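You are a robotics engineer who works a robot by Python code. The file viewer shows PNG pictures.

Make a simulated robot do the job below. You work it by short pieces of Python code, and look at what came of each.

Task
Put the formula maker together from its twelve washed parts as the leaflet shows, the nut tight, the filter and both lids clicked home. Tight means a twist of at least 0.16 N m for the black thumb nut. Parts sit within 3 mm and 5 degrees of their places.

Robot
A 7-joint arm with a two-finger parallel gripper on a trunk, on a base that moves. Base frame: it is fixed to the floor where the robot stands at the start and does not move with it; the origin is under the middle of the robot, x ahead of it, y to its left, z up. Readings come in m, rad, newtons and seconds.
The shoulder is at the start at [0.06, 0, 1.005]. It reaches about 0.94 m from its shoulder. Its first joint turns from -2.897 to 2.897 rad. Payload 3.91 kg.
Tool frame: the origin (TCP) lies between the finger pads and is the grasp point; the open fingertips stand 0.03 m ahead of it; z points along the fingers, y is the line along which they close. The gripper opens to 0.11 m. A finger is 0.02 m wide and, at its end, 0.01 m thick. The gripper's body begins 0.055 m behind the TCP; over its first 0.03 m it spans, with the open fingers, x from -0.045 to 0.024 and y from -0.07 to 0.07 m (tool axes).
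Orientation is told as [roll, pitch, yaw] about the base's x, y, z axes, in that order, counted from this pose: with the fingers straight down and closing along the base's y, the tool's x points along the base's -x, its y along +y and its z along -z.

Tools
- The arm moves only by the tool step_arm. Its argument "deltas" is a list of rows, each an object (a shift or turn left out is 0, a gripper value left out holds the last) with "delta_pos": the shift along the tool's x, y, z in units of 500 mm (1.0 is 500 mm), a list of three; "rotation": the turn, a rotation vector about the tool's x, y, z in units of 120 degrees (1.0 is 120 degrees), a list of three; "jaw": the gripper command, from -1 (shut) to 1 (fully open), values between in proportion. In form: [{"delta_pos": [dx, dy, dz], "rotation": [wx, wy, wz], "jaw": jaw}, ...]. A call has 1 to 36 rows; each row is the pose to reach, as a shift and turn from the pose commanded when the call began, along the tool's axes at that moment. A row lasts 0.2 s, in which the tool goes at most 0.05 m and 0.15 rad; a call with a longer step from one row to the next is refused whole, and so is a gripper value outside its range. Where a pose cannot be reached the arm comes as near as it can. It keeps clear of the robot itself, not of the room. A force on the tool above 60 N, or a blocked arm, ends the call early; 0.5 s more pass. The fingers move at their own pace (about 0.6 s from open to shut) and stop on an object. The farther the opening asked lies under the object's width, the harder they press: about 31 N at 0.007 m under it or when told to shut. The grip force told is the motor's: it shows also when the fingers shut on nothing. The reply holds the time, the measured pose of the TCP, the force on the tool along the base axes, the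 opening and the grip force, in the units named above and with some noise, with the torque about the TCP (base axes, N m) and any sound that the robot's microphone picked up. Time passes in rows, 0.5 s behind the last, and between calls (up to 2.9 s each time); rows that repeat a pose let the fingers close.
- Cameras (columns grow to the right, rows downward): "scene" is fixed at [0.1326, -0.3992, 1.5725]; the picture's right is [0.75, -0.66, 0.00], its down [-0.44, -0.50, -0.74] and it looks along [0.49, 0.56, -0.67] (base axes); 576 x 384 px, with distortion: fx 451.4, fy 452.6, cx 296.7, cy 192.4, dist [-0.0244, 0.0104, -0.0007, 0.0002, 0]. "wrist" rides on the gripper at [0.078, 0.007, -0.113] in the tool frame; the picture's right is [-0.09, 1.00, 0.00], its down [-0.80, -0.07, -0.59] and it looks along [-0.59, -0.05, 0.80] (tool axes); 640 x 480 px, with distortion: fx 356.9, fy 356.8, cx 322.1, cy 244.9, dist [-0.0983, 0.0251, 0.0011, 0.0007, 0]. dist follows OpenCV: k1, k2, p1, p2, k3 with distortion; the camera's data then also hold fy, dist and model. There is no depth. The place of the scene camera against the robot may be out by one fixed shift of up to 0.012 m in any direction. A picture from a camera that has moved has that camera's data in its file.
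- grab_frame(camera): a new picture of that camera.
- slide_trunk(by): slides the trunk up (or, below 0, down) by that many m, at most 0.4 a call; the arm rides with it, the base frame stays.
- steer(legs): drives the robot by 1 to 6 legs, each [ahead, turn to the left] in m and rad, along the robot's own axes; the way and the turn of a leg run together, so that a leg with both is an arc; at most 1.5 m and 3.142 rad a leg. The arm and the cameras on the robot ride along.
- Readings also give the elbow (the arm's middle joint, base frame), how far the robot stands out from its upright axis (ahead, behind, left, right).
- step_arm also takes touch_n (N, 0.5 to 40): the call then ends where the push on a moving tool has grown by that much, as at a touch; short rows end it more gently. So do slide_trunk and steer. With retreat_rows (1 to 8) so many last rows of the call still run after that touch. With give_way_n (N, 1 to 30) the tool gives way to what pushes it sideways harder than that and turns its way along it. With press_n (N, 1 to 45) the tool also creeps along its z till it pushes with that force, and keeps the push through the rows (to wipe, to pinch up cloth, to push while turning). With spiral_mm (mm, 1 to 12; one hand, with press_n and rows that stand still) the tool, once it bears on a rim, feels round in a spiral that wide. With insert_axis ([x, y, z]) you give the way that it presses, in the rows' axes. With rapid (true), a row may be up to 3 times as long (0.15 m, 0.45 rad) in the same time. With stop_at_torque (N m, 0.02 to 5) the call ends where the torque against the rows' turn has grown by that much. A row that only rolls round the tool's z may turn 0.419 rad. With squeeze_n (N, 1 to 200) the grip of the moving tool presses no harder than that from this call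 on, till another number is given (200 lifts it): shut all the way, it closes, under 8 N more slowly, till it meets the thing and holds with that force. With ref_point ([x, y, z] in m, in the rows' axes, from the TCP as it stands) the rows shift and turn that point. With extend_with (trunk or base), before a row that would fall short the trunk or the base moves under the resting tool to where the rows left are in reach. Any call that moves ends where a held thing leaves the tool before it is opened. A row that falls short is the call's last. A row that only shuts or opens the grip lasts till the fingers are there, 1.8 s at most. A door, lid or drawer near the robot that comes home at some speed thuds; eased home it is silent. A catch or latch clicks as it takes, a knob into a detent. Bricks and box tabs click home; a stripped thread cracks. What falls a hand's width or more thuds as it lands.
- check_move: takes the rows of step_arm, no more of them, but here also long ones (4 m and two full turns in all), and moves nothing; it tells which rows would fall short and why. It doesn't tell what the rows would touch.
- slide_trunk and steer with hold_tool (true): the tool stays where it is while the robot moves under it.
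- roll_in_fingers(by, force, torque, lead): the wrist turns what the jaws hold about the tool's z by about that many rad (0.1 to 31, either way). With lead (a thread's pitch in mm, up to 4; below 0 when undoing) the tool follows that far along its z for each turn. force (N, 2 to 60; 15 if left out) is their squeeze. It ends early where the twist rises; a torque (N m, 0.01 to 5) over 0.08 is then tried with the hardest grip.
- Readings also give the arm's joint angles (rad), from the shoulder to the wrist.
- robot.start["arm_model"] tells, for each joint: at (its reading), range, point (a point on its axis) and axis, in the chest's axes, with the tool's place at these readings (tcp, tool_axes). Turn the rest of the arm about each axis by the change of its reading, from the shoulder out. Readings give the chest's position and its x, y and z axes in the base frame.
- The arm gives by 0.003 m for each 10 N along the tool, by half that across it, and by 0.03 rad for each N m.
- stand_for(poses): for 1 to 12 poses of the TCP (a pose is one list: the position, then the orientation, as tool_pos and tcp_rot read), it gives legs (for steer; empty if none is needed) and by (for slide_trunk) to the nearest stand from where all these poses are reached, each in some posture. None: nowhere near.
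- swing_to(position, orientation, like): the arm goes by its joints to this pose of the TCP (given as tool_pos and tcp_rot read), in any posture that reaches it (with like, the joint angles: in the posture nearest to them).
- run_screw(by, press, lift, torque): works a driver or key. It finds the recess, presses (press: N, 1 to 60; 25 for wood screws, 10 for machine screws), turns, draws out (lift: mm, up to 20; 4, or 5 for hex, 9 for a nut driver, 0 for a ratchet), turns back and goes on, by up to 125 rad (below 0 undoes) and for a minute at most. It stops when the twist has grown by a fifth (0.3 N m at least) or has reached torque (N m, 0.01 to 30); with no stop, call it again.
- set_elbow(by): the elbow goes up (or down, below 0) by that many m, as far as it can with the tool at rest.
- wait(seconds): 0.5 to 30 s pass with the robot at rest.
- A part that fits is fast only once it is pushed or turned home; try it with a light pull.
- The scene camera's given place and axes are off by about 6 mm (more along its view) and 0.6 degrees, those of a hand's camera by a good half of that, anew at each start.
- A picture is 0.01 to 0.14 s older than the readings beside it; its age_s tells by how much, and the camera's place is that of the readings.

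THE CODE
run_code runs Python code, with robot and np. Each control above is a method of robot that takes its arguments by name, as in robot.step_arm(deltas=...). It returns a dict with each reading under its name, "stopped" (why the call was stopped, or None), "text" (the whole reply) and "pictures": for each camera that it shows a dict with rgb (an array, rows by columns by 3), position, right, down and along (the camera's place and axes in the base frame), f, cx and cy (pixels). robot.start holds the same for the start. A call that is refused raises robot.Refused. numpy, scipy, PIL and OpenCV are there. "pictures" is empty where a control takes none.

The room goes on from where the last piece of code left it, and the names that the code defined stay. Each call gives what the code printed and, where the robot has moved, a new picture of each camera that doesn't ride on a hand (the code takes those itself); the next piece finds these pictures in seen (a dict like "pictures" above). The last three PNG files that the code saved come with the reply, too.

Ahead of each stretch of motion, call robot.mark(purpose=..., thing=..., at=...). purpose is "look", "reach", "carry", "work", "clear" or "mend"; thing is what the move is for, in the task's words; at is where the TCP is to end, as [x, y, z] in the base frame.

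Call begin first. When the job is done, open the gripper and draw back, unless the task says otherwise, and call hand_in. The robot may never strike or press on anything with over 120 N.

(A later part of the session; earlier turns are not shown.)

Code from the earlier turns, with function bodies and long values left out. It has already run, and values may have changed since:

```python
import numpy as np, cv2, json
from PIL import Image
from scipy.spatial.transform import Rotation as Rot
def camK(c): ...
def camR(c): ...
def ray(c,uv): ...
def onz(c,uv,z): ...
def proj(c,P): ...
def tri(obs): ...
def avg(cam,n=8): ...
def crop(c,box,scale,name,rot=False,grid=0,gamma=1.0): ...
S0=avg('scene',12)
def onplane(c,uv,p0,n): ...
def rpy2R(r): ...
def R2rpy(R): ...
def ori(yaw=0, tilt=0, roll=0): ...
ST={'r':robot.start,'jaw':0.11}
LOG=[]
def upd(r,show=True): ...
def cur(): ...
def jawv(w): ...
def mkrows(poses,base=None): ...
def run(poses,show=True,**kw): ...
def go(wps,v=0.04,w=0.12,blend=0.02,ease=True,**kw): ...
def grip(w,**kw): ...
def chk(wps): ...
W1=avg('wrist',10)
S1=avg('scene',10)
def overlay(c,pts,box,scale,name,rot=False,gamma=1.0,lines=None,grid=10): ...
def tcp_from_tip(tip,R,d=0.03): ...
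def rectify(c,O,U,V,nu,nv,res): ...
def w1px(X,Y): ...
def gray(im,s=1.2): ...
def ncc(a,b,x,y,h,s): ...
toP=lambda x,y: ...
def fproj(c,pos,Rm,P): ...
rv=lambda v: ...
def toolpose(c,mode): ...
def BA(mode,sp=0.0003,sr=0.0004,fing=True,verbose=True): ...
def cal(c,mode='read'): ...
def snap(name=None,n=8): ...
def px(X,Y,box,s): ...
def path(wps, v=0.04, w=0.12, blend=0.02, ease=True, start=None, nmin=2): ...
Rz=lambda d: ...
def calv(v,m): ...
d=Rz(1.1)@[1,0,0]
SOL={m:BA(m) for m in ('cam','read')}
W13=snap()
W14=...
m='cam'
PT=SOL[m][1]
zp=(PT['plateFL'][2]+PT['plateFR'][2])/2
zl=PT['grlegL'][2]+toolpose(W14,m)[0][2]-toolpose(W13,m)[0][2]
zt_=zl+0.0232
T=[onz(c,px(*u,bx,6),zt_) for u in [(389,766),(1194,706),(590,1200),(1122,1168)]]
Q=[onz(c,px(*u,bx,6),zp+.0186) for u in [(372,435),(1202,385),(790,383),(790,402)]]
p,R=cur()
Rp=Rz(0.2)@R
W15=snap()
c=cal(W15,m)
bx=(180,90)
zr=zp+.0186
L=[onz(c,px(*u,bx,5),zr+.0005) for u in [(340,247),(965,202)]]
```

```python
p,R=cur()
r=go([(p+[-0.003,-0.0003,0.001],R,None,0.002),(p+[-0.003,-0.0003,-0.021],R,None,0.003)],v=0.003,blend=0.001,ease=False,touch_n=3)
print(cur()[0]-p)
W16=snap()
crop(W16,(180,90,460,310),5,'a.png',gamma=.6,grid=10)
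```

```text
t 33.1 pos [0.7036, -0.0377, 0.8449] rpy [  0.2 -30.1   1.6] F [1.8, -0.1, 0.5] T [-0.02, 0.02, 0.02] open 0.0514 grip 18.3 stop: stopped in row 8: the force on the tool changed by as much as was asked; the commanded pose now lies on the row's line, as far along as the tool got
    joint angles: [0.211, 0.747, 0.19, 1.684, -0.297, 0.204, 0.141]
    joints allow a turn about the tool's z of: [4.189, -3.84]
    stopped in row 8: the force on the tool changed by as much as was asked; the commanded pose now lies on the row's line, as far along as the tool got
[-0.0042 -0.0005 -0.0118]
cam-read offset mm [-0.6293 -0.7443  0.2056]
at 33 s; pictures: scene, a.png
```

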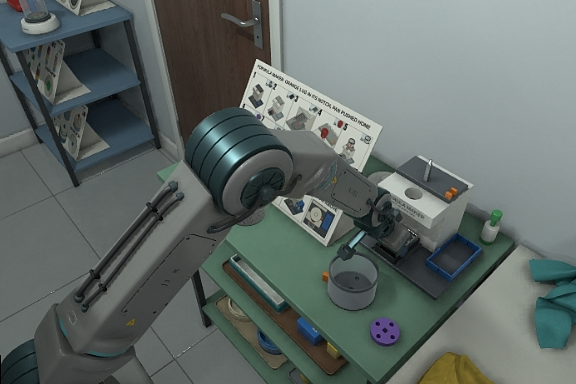

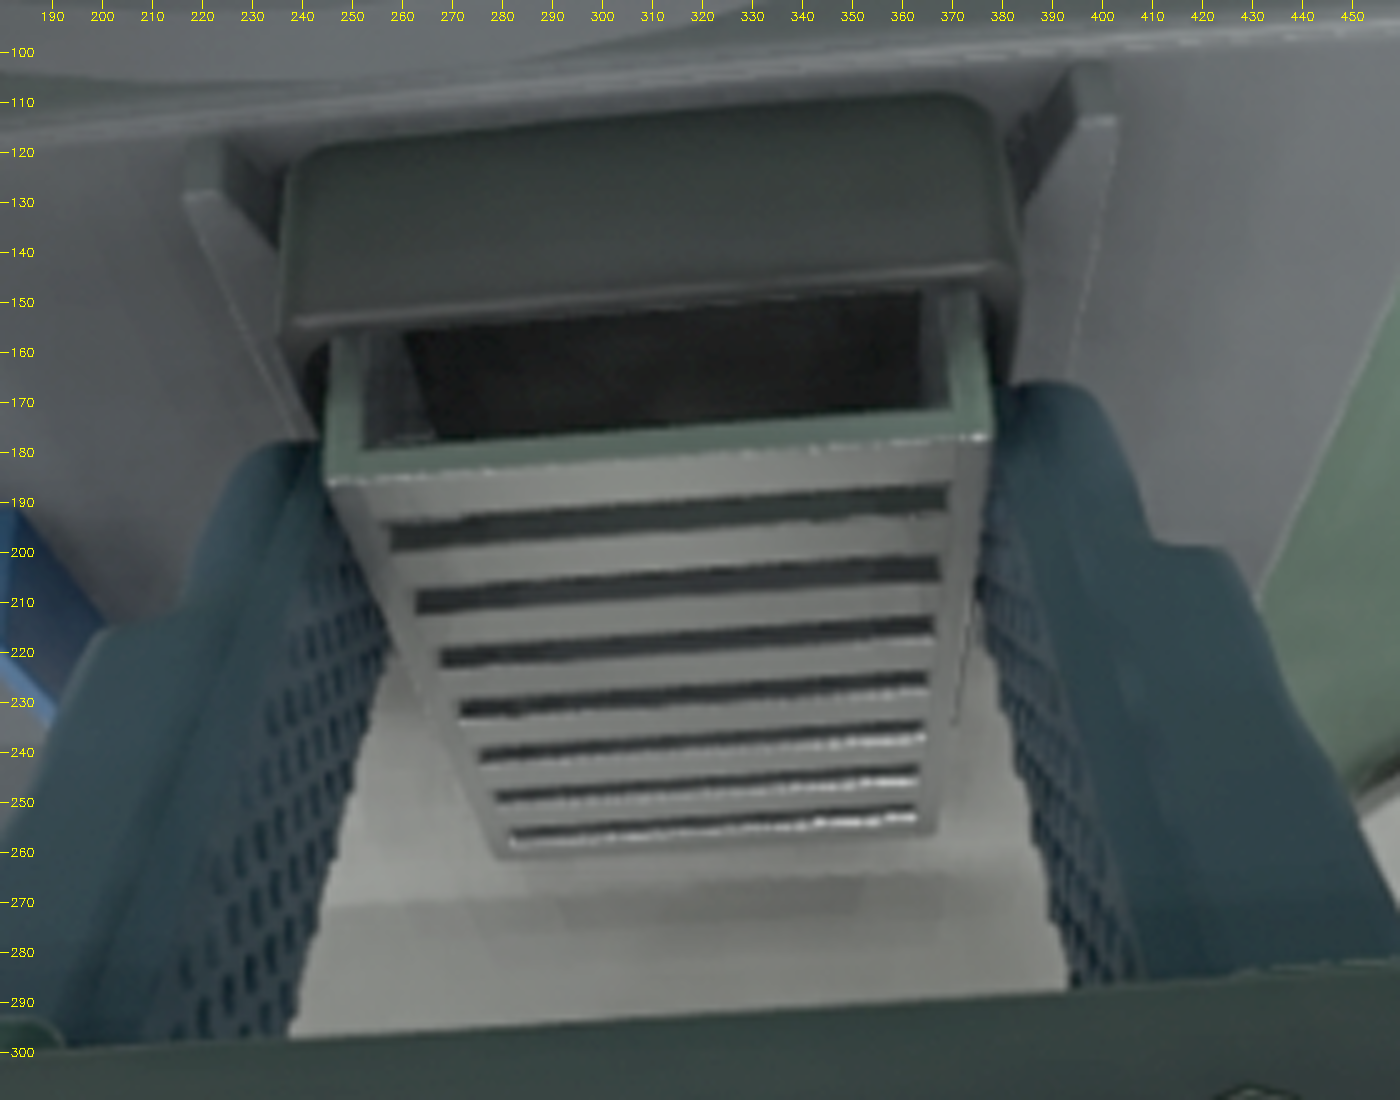

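```python
p,R=cur()
robot.mark(purpose='clear',thing='grate',at=list(p+[0,0,0.001]))
r=run([(p+[0.0005,0,0.0008],R,0.070)]*2)
W17=snap()
crop(W17,(180,90,460,310),5,'a.png',gamma=.6,grid=10)
```

```text
t 33.8 pos [0.7046, -0.037, 0.8442] rpy [  0.2 -30.1   1.6] F [-0.4, -0.1, 0.1] T [0.02, 0.01, -0.01] open 0.0704 grip 0.0 stop: None
    joint angles: [0.213, 0.749, 0.192, 1.681, -0.297, 0.206, 0.141]
    joints allow a turn about the tool's z of: [4.014, -3.84]
cam-read offset mm [-0.8469  0.0981  2.0771]
at 34 s; pictures: scene, a.png
```

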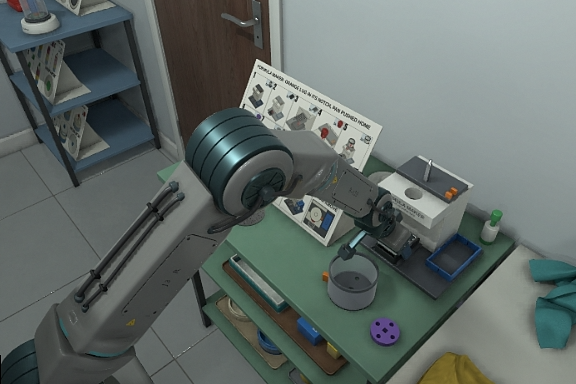

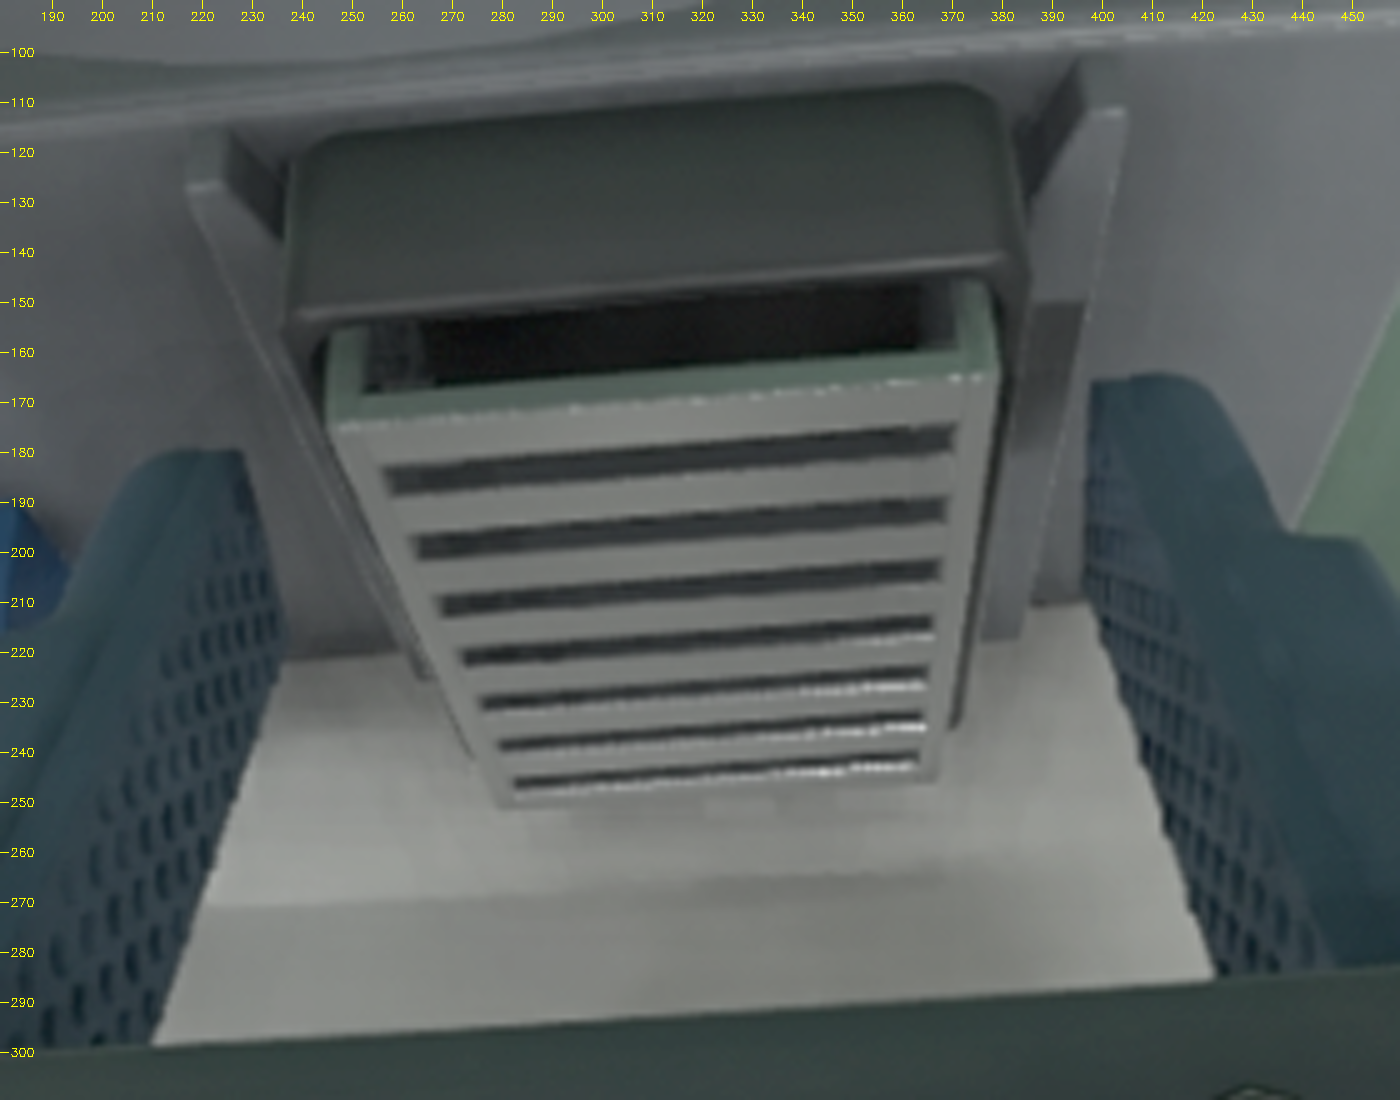

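```python
c=cal(W17,m); bx=(180,90)
for zt_ in (zp+.0245,zp+.0255,zp+.0265):
    T=np.array([onz(c,px(*u,bx,5),zt_) for u in [(326,428),(1000,377),(937,782),(500,812)]]); print(T.mean(0),np.linalg.norm(T-np.roll(T,1,0),axis=1))
print([onz(c,px(*u,bx,5),zp+.0186) for u in [(650,283),(650,304),(279,330),(1031,280)]])
p,R=cur()
robot.mark(purpose='reach',thing='funnel (behind the leaflet)',at=[0.77,-0.06,1.26])
wp=[(p+[-0.025,0,0.05],R),((0.665,-0.045,0.99),ori(8,28)),((0.77,-0.06,1.10),ori(38,24),0.06)]
chk(wp)
r=go(wp,v=0.04,blend=0.03)
W18=snap()
r=upd(robot.slide_trunk(by=0.16))
W19=snap()
crop(W18,(0,0,640,330),2,'b.png',gamma=.7,grid=20)
crop(W19,(0,0,640,330),3,'a.png',gamma=.7,grid=20)
```

```text
[ 0.7489 -0.0358  0.8176] [0.085  0.0555 0.0848 0.0549]
[ 0.747  -0.0358  0.8186] [0.084  0.0548 0.0838 0.0542]
[ 0.7451 -0.0357  0.8196] [0.083  0.0542 0.0828 0.0536]
[array([ 0.6987, -0.0365,  0.8117]), array([ 0.7013, -0.0367,  0.8117]), array([ 0.7011, -0.067 ,  0.8117]), array([ 0.7013, -0.006 ,  0.8117])]
every row is in reach
t 36.5 pos [0.7715, -0.0603, 1.1011] rpy [  0.2 -23.7  38. ] F [0.4, 0.1, 0.0] T [-0.02, -0.01, -0.02] open 0.0596 grip 0.1 stop: None
    joint angles: [0.37, 0.894, 0.621, 0.661, -0.213, 1.353, -0.681]
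    joints allow a turn about the tool's z of: [3.84, -2.443]
cam-read offset mm [-0.6647  0.8536  1.7911]
t 38.9 pos [0.7717, -0.0614, 1.261] rpy [  0.2 -23.8  37.9] F [-0.3, 0.0, 0.1] T [0.0, -0.02, 0.03] open 0.0596 grip 0.1 stop: None
    joint angles: [0.377, 0.897, 0.642, 0.661, -0.232, 1.351, -0.674]
cam-read offset mm [-1.8012  1.5611  0.4739]
at 39 s; pictures: scene, b.png, a.png
```

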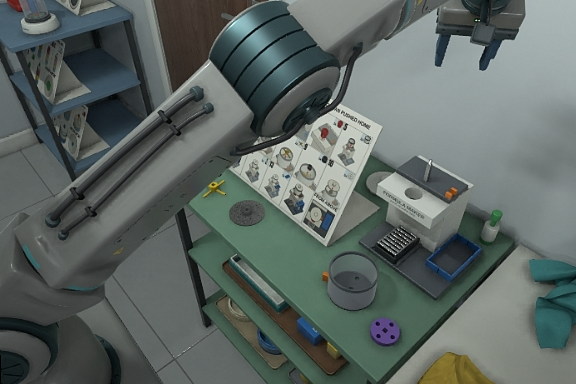

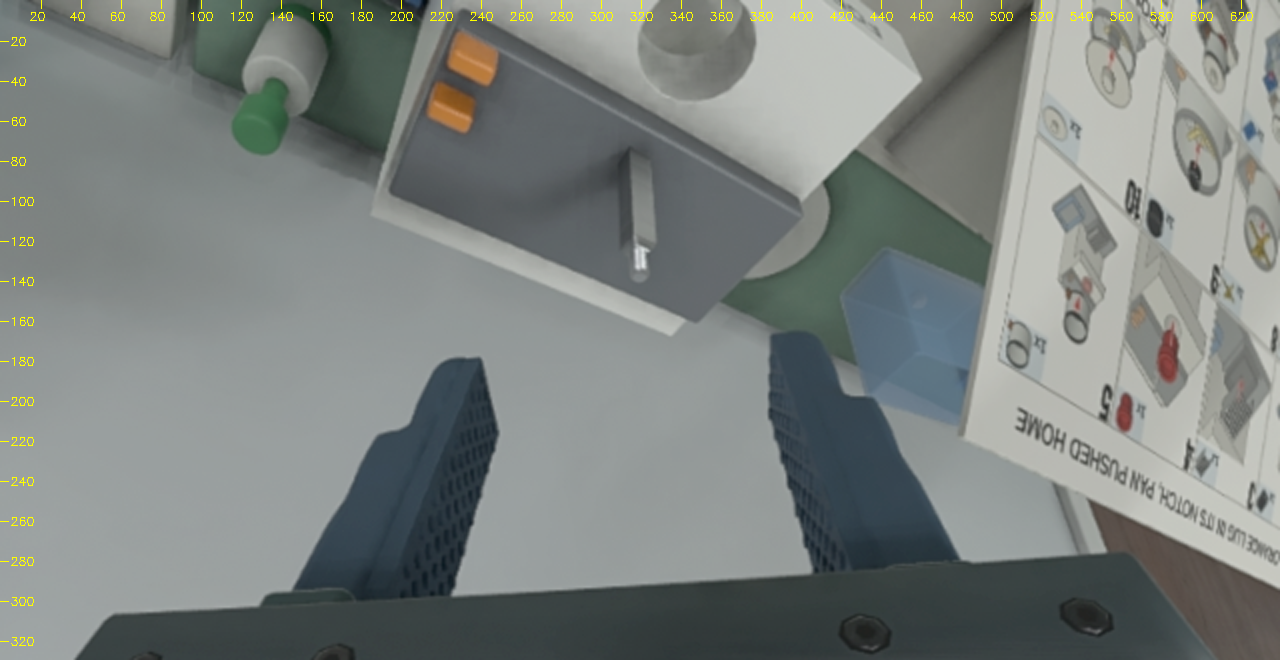

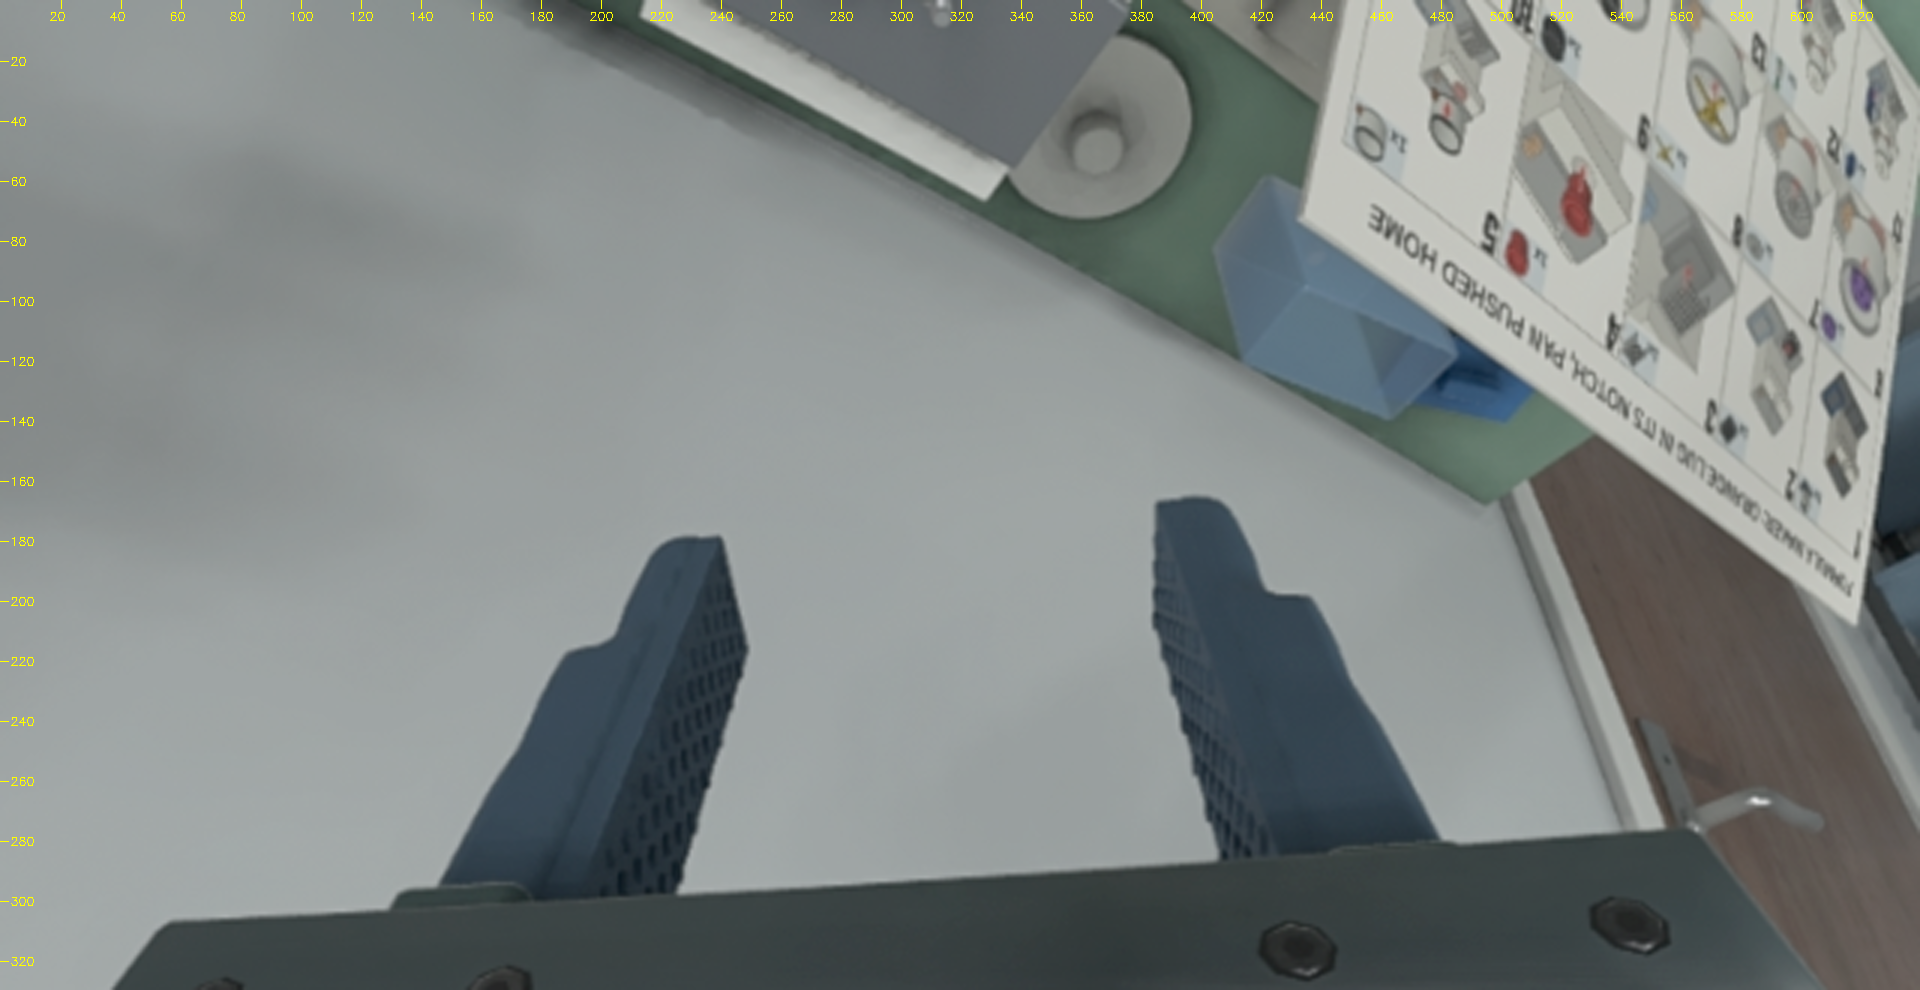

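```python
S5=avg('scene',10)
ims=[rectify(cal(c,'cam'),np.array([1.02,0.62,0.7815]),np.array([0,-1.,0]),np.array([-1.,0,0]),900,580,.001) for c in (W19,W18,W1,S1)]
for im in ims:
    for x in np.arange(0.5,1.01,.1): Y=int((1.02-x)*1000); cv2.line(im,(0,Y),(12,Y),(255,255,0),1); cv2.putText(im,'%.1f'%x,(14,Y+4),0,.5,(255,255,0),1)
    for y in np.arange(-.2,.61,.1): X=int((.62-y)*1000); cv2.line(im,(X,0),(X,12),(255,255,0),1); cv2.putText(im,'%.1f'%y,(X-10,26),0,.5,(255,255,0),1)
Image.fromarray(np.vstack([np.hstack(ims[:2]),np.hstack(ims[2:])])).save('a.png')
crop(W19,(390,40,560,180),9,'b.png',gamma=.7,grid=10)
c=cal(W17,'cam'); bx=(180,90)
def zfor(c,u,v,w,z0,z1):
    zs=np.linspace(z0,z1,200); e=[abs(np.linalg.norm(onz(c,u,z)-onz(c,v,z))-w) for z in zs]; return zs[np.argmin(e)]
z1=zfor(c,px(279,330,bx,5),px(1031,280,bx,5),.060,zp,zp+.04); z2=zfor(c,px(326,428,bx,5),px(1000,377,bx,5),.052,zp,zp+.04)
print(z1-zp,z2-zp,onz(c,px(650,283,bx,5),z1),onz(c,px(650,304,bx,5),z1),onz(c,px(660,401,bx,5),z2),onz(c,px(720,798,bx,5),z2))
```

```text
0.02010050251256279 0.029949748743718585 [ 0.6968 -0.0364  0.8132] [ 0.6994 -0.0366  0.8132] [ 0.6987 -0.0361  0.8231] [ 0.7785 -0.0347  0.8231]
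at 39 s; pictures: a.png, b.png
```

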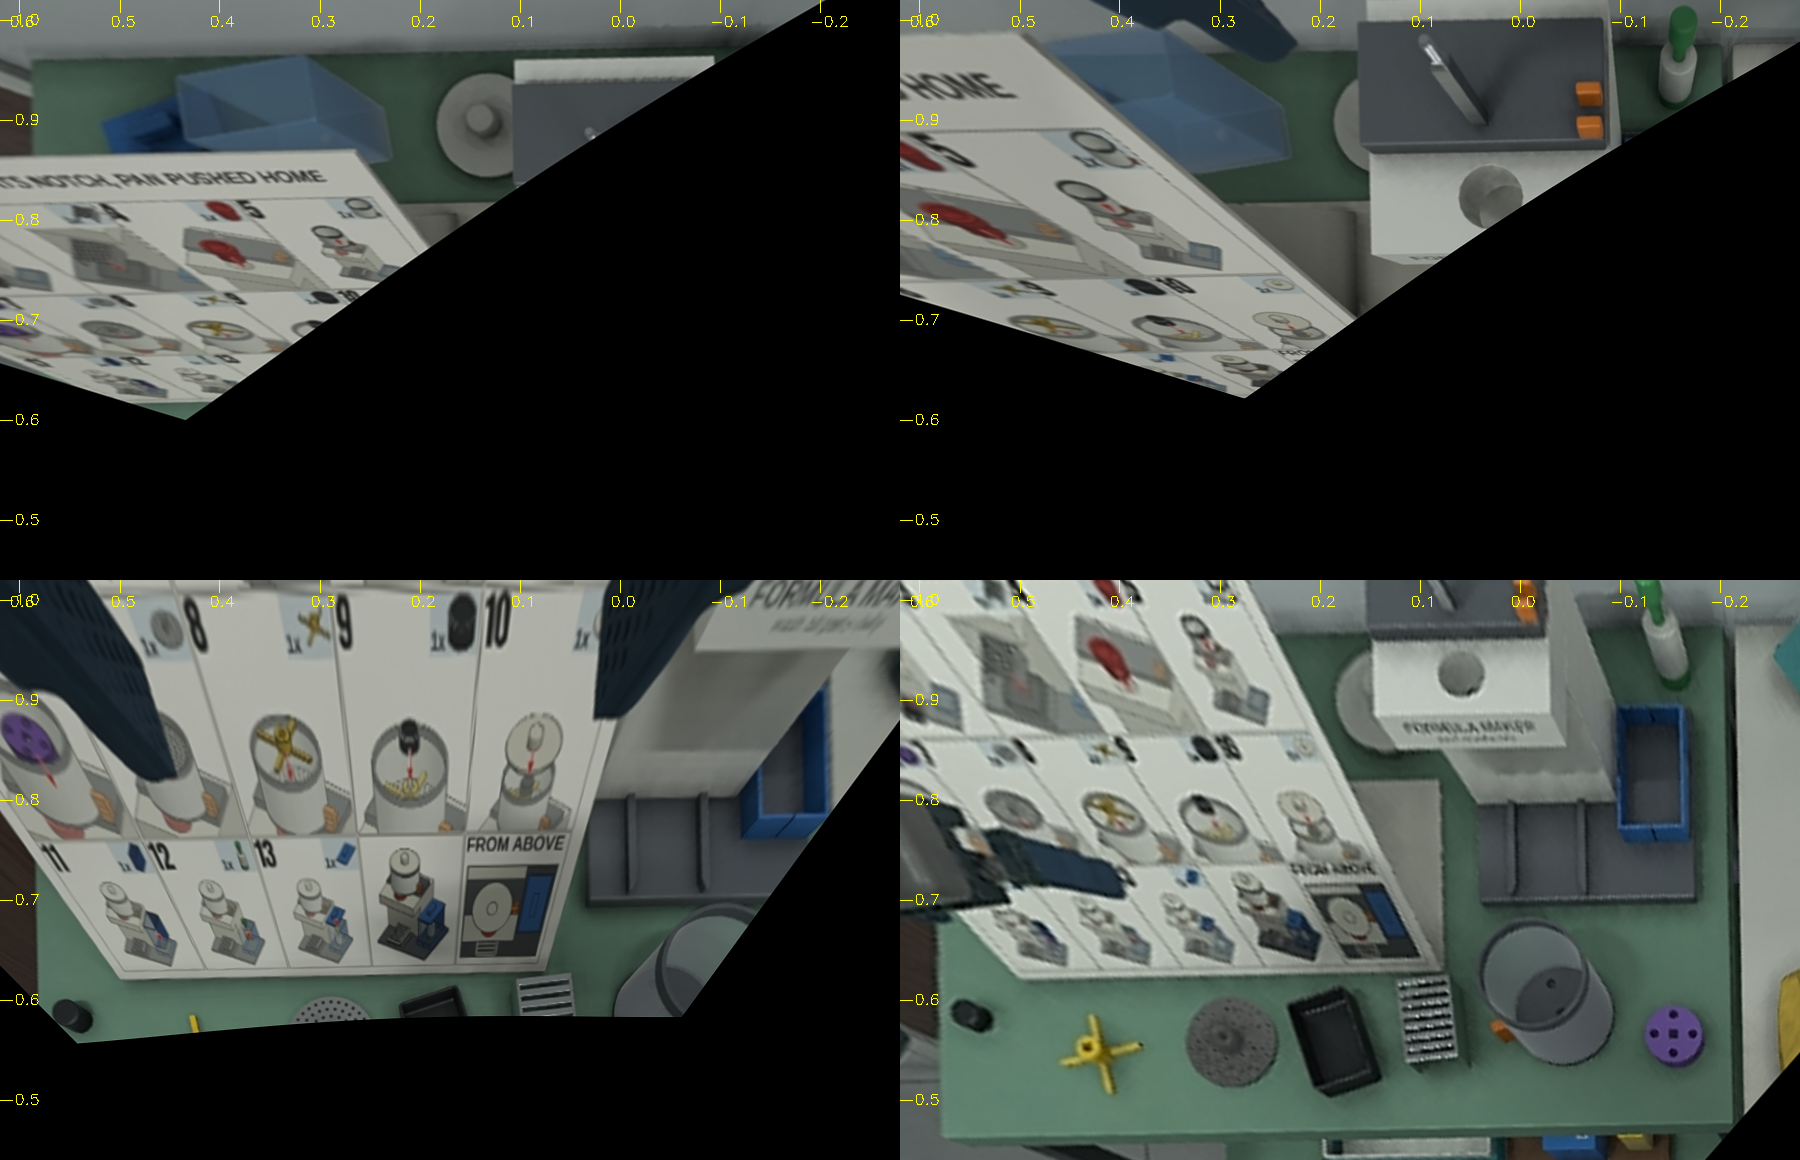

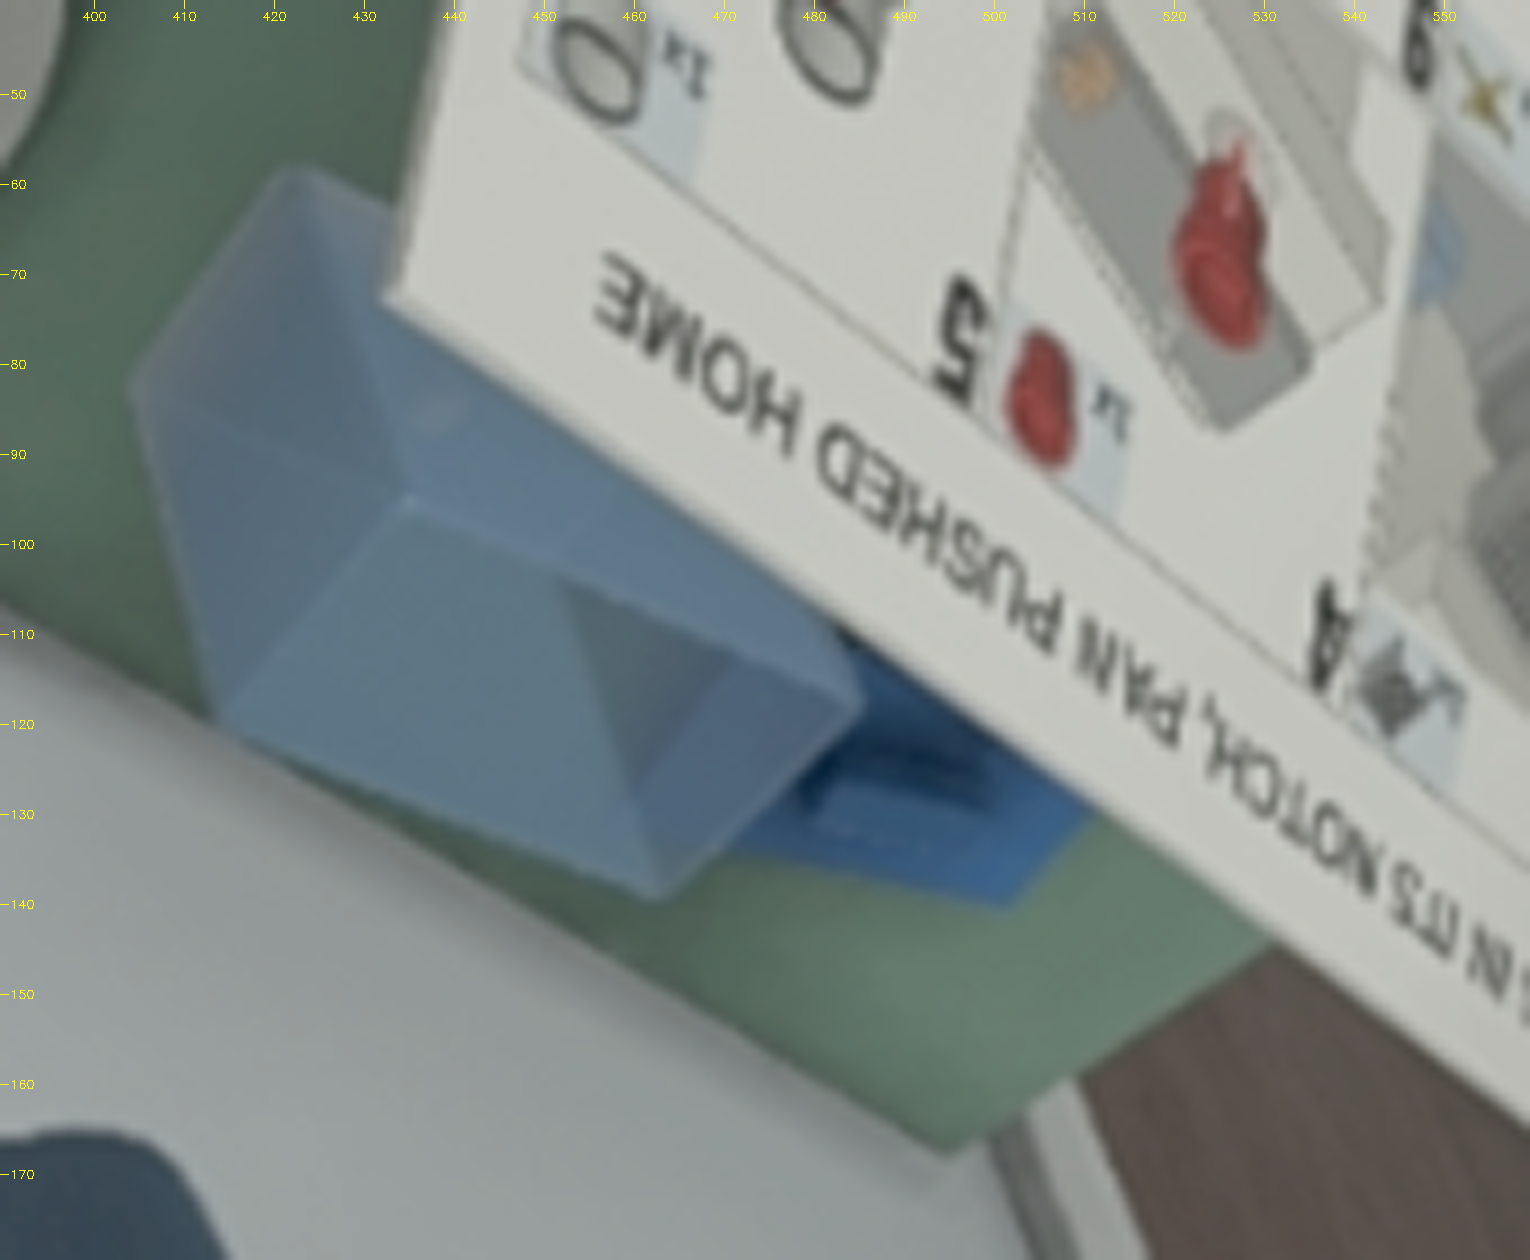

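```python
bx=(180,90)
for nm,W,rim,inn,top,fr in [('15',W15,[(283,235),(1006,190)],(650,167),[(326,484),(993,436)],(660,459)),('16',W16,[(277,345),(1024,297)],(650,312),[(326,484),(993,436)],(660,459)),('17',W17,[(279,330),(1031,280)],(650,304),[(326,428),(1000,377)],(660,401))]:
    c=cal(W,'cam')
    z1=zfor(c,px(*rim[0],bx,5),px(*rim[1],bx,5),.060,zp,zp+.06); z2=zfor(c,px(*top[0],bx,5),px(*top[1],bx,5),.052,zp,zp+.07)
    print(nm,c['position'],'rim',z1-zp,'top-rim',z2-z1,'gap',onz(c,px(*fr,bx,5),z2)[0]-onz(c,px(*inn,bx,5),z1)[0])
AM=robot.start['arm_model']; AT=np.array(AM['at']); RNG=np.array(AM['range']); AP=np.array(AM['point']); AX=np.array(AM['axis']); AX/=np.linalg.norm(AX,axis=1)[:,None]
def fk(q,chest,hd=0.0,pts=False):
    T=np.eye(4); T[:3,:3]=Rz(np.degrees(hd)); T[:3,3]=chest; out=[]
    for i in range(7):
        out.append((T@np.r_[AP[i],1])[:3])
        E=np.eye(4); E[:3,:3]=rv(AX[i]*(q[i]-AT[i])); E[:3,3]=AP[i]-E[:3,:3]@AP[i]; T=T@E
    p=(T@np.r_[AM['tcp'],1])[:3]; R=T[:3,:3]@np.array(AM['tool_axes']).T
    return (p,R,np.array(out)) if pts else (p,R)
for l in [robot.start]+LOG[::4]:
    p,R=fk(l['joint angles'],l['chest position']); print((p-l['tool_pos'])*1000,np.degrees(Rot.from_matrix(R@rpy2R(l['tcp_rot']).T).as_rotvec()))
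print(ST['r']['text'])
for z in (0.2,0.25,0.3,0.35,0.4): print(z,onz(cal(S0,'cam'),(102,307),z),onz(cal(S0,'cam'),(150,382),z))
```

```text
15 [ 0.5885 -0.031   0.9121] rim 0.018391959798994995 top-rim 0.02346733668341705 gap 0.00660902277038089
16 [ 0.5846 -0.0329  0.902 ] rim 0.01929648241206028 top-rim 0.012713567839196083 gap 0.0018351845172267511
17 [ 0.5854 -0.0312  0.9032] rim 0.020201005025125673 top-rim 0.009698492462311581 gap -0.0005003015920453935
[-0.6614 -0.5061 -1.629 ] [ 0.0022  0.187  -0.0989]
[1.3764 0.8104 0.4524] [0.0768 0.0136 0.0002]
[0.3465 0.3336 0.8646] [ 0.069  -0.0005  0.1248]
[1.5533 1.5219 1.0834] [-0.0671 -0.0711 -0.0541]
[-0.6199  1.3763  1.7383] [0.041  0.0018 0.0247]
[0.626  0.952  1.1833] [-0.0508 -0.1096  0.0288]
[-1.1824  0.0332  1.7503] [ 0.0616  0.0252 -0.0566]
t: 38.9
tool_pos: [0.7717, -0.0614, 1.261]
tcp_rot: [0.003, -0.415, 0.662]
ft_force: [-0.3, 0.0, 0.1]
ft_torque: [0.0, -0.02, 0.03]
opening: 0.0596
grasp_force: 0.1
joint angles: [0.377, 0.897, 0.642, 0.661, -0.232, 1.351, -0.674]
elbow: [0.3647, -0.096, 1.3766]
trunk travel left (down, up): [-0.61, 0.0]
robot x, y, heading: [0.0017, -0.0007, 0.003]
stands out: [0.812, 0.25, 0.258, 0.258]
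chest position: [0.0002, -0.0004, 1.1636]
chest axes: [[1.0, 0.0, -0.0001], [0.0, 1.0, 0.0], [0.0001, 0.0, 1.0]]
0.2 [0.2014 0.7442 0.2   ] [0.2008 0.3851 0.2   ]
0.25 [0.1987 0.7027 0.25  ] [0.1981 0.3567 0.25  ]
0.3 [0.196  0.6613 0.3   ] [0.1954 0.3283 0.3   ]
0.35 [0.1933 0.6199 0.35  ] [0.1928 0.2999 0.35  ]
0.4 [0.1906 0.5784 0.4   ] [0.1901 0.2716 0.4   ]
at 39 s; pictures: none, as the robot has not moved
```

```python
Rg=ori(1.1,15); pg=np.array([0.6725,-0.0368,0.8435])
robot.mark(purpose='mend',thing='grate (centre it in the pan)',at=list(pg))
wp=[((0.68,-0.04,1.06),Rg,0.002),(pg+[-0.006,0,0.05],Rg),(pg,Rg,None,0.015)]
r=go(wp,v=0.045,blend=0.02)
W20=snap()
crop(W20,(180,90,460,310),6,'a.png',gamma=.6,grid=10)
```

```text
t 42.3 pos [0.6739, -0.0348, 0.8439] rpy [  0.1 -15.1   1.1] F [0.1, -0.3, -0.6] T [0.02, 0.0, 0.01] open 0.0 grip 23.4 stop: None
    joint angles: [0.175, 1.056, 0.157, 1.546, -0.347, 0.298, 0.185]
    joints allow a turn about the tool's z of: [4.014, -3.84]
cam-read offset mm [-0.5656 -0.4422  0.7155]
at 42 s; pictures: scene, a.png
```

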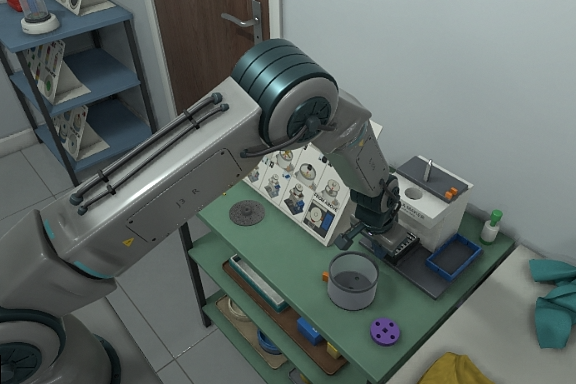

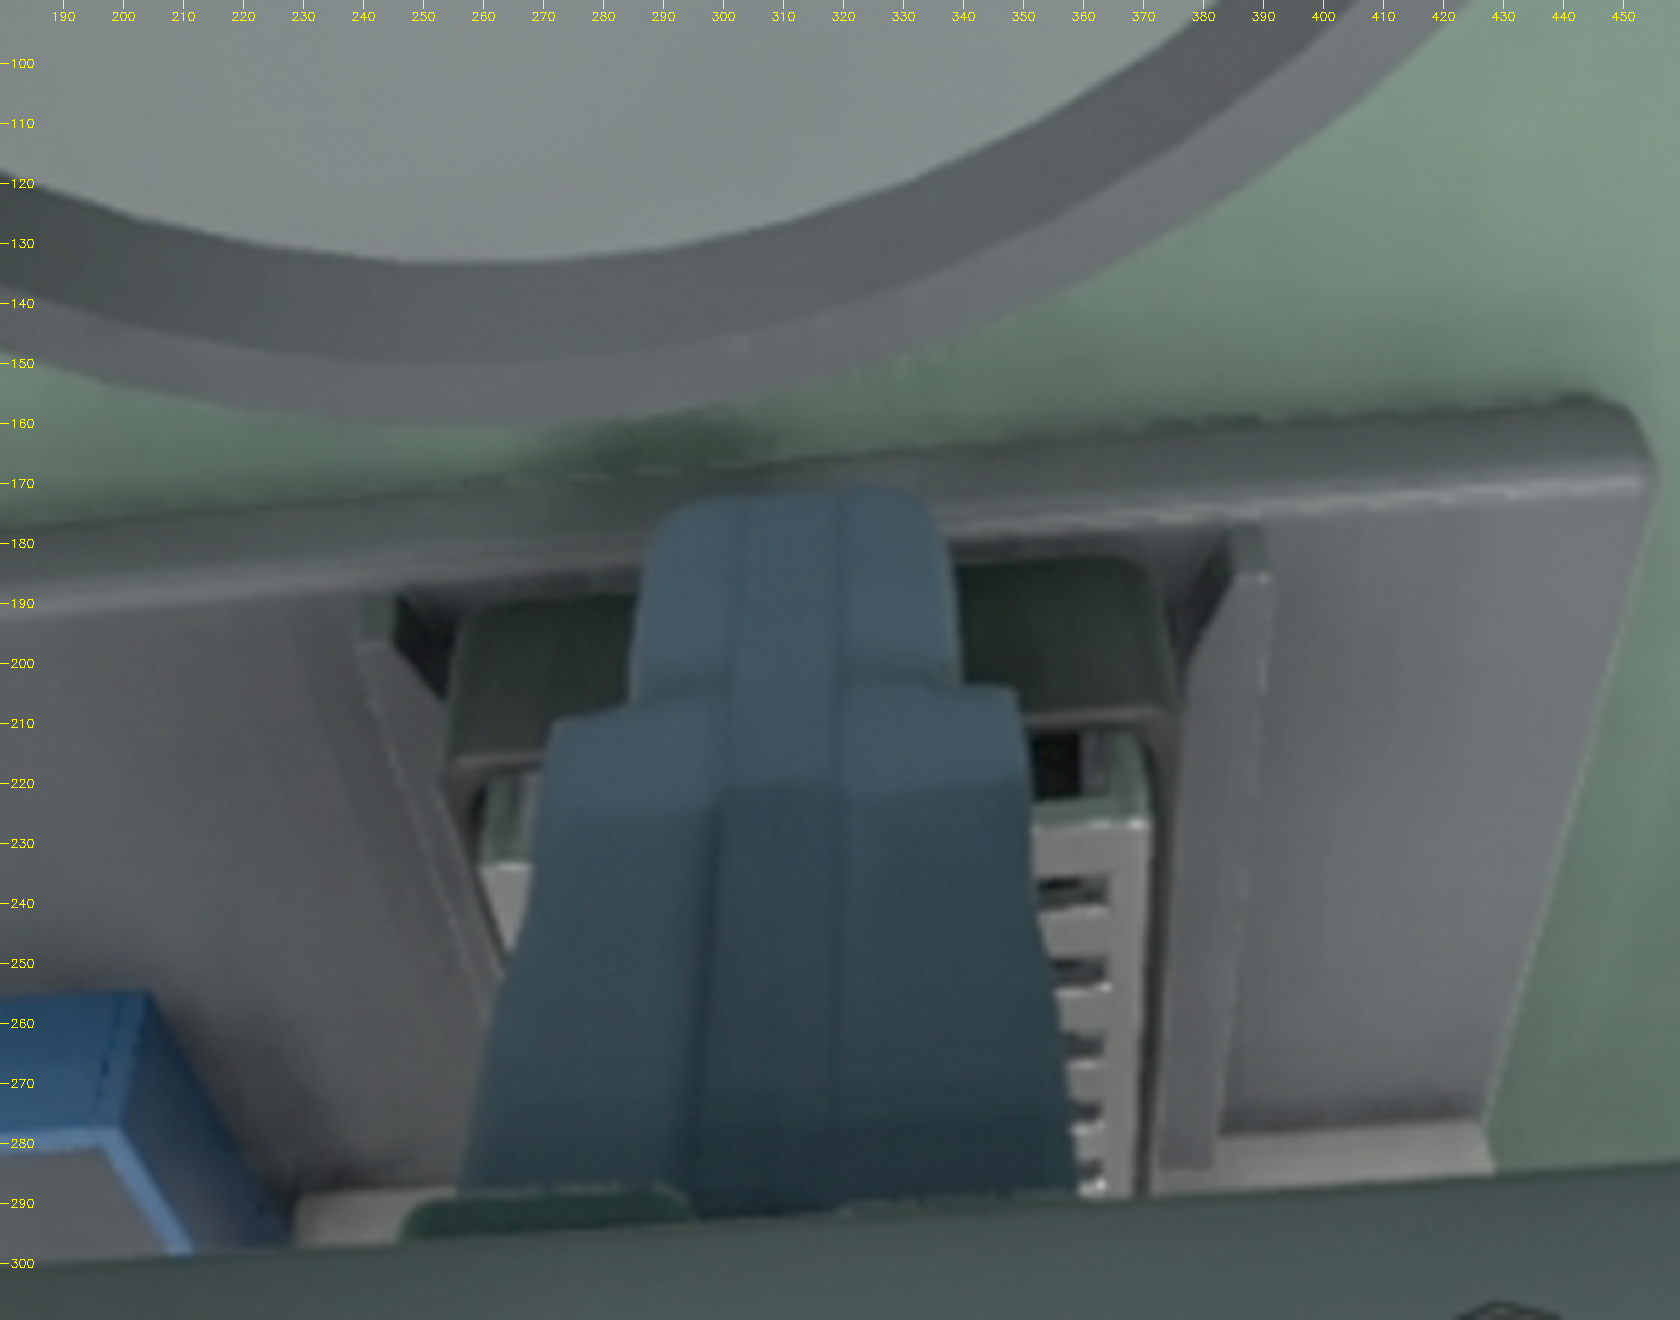

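```python
c=cal(W20,'cam'); bx=(180,90)
z1=zfor(c,px(441,778,bx,6),px(1180,733,bx,6),.060,zp,zp+.06); z2=zfor(c,px(480,868,bx,6),px(1153,825,bx,6),.052,zp,zp+.07); print(z1-zp,z2-z1)
for z1_,z2_ in ((z1,z2),(zp+.019,zp+.019+.0095)):
    print(onz(c,px(1080,732,bx,6),z1_),onz(c,px(1080,826,bx,6),z2_),onz(c,px(510,771,bx,6),z1_),onz(c,px(510,865,bx,6),z2_))
tp,tR=toolpose(W20,'cam'); cor=tp+tR@[-0.0095,0,0.029]; print('corner',cor)
```

```text
0.01899497487437185 0.010904522613065404
[ 0.6994 -0.0144  0.8121] [ 0.6982 -0.0154  0.823 ] [ 0.6999 -0.0605  0.8121] [ 0.6988 -0.0595  0.823 ]
[ 0.6994 -0.0144  0.8121] [ 0.6999 -0.0153  0.8216] [ 0.6999 -0.0605  0.8121] [ 0.7005 -0.0599  0.8216]
corner [ 0.69   -0.0349  0.8191]
at 42 s; pictures: none, as the robot has not moved
```

```python
p,R=cur()
r=go([(p+d*0.011+[0,-0.001,-0.0005],R)],v=0.003)
W21=snap()
crop(W21,(230,160,400,260),10,'a.png',gamma=.6,grid=10)
```

```text
t 43.6 pos [0.6842, -0.0375, 0.8423] rpy [  0.1 -15.1   1.1] F [0.0, 0.2, -1.1] T [-0.02, -0.03, -0.01] open 0.0 grip 23.7 stop: None
    joint angles: [0.18, 1.077, 0.166, 1.501, -0.346, 0.328, 0.175]
    joints allow a turn about the tool's z of: [4.014, -3.665]
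cam-read offset mm [-0.3356  0.4589  0.6322]
at 44 s; pictures: scene, a.png
```

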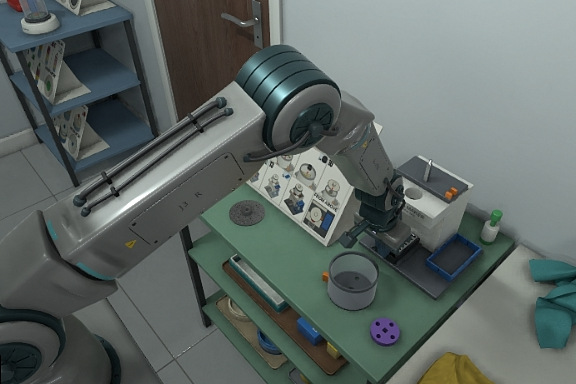

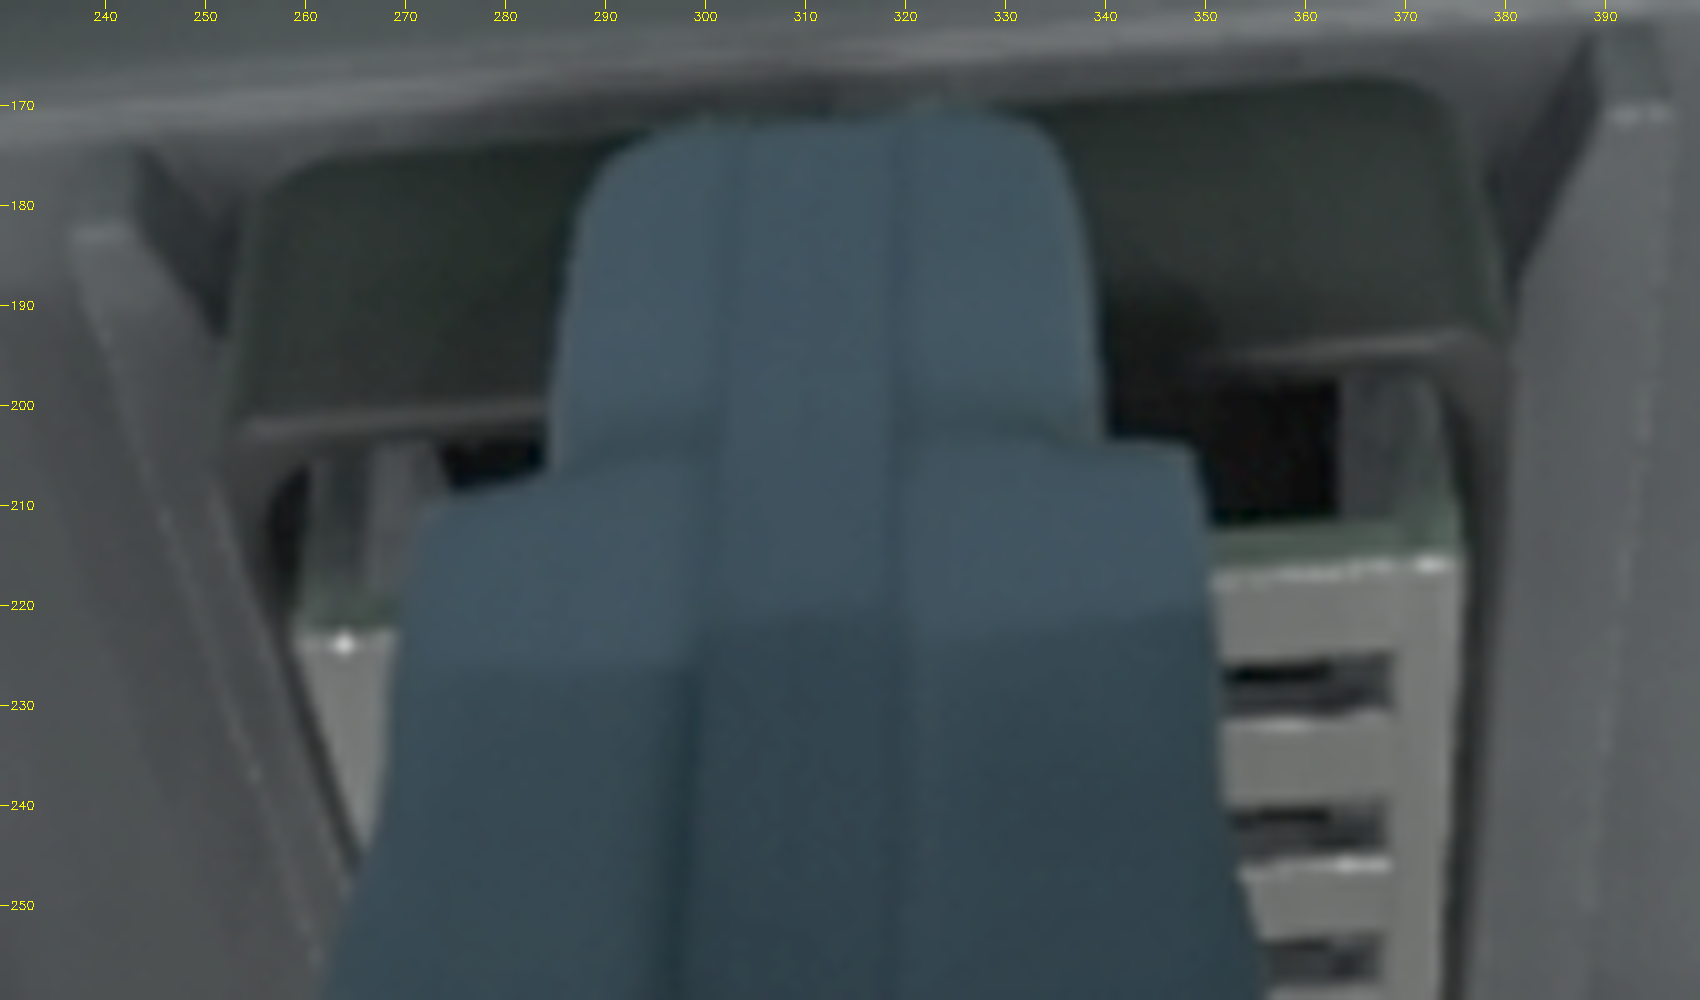

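```python
c=cal(W21,'cam'); bx=(230,160)
z1_,z2_=zp+.0182,zp+.0182+.0095
print(onz(c,px(1300,367,bx,10),z1_),onz(c,px(1300,572,bx,10),z2_),onz(c,px(370,443,bx,10),z1_),onz(c,px(370,638,bx,10),z2_), np.linalg.norm(onz(c,px(214,470,bx,10),z1_)-onz(c,px(1513,390,bx,10),z1_)))
S6=avg('scene',6)
a=crop(S0,(0,180,260,384),4,'a.png',gamma=.6,grid=20);b=crop(S6,(0,180,260,384),4,'a.png',gamma=.6,grid=20)
Image.fromarray(np.hstack([a,b])).save('a.png')
def P6(p,yaw=0,tilt=0): return list(map(float,p))+list(map(float,R2rpy(ori(yaw,tilt))))
for nm,ps in [('funnel',[P6((0.76,0.54,0.83),30)]),('top',[P6((0.80,-0.035,1.08)),P6((0.76,-0.035,0.99))]),('filter',[P6((0.92,-0.16,0.87))]),('tank',[P6((0.89,0.29,0.90),90)]),('tanklid',[P6((0.88,0.46,0.82),90)])]:
    print(nm,robot.stand_for(poses=ps)['text'])
```

```text
[ 0.6988 -0.0165  0.8113] [ 0.7022 -0.0173  0.8208] [ 0.6999 -0.0594  0.8113] [ 0.7028 -0.0592  0.8208] 0.060287645527495624
funnel legs: [[0.0, 1.19], [0.4039, 0.0], [0.0, -1.19]]
by: 0.0
top legs: [[0.0, 0.464], [0.1677, 0.0], [0.0, -0.464]]
by: 0.0
filter legs: [[0.0, -0.951], [0.6452, 0.0], [0.0, 0.951]]
by: 0.0
tank legs: [[0.0, 0.983], [0.2704, 0.0], [0.0, -0.983]]
by: 0.0
tanklid legs: [[0.0, 1.145], [0.9062, 0.0], [0.0, -1.145]]
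by: 0.0
at 44 s; pictures: scene
```

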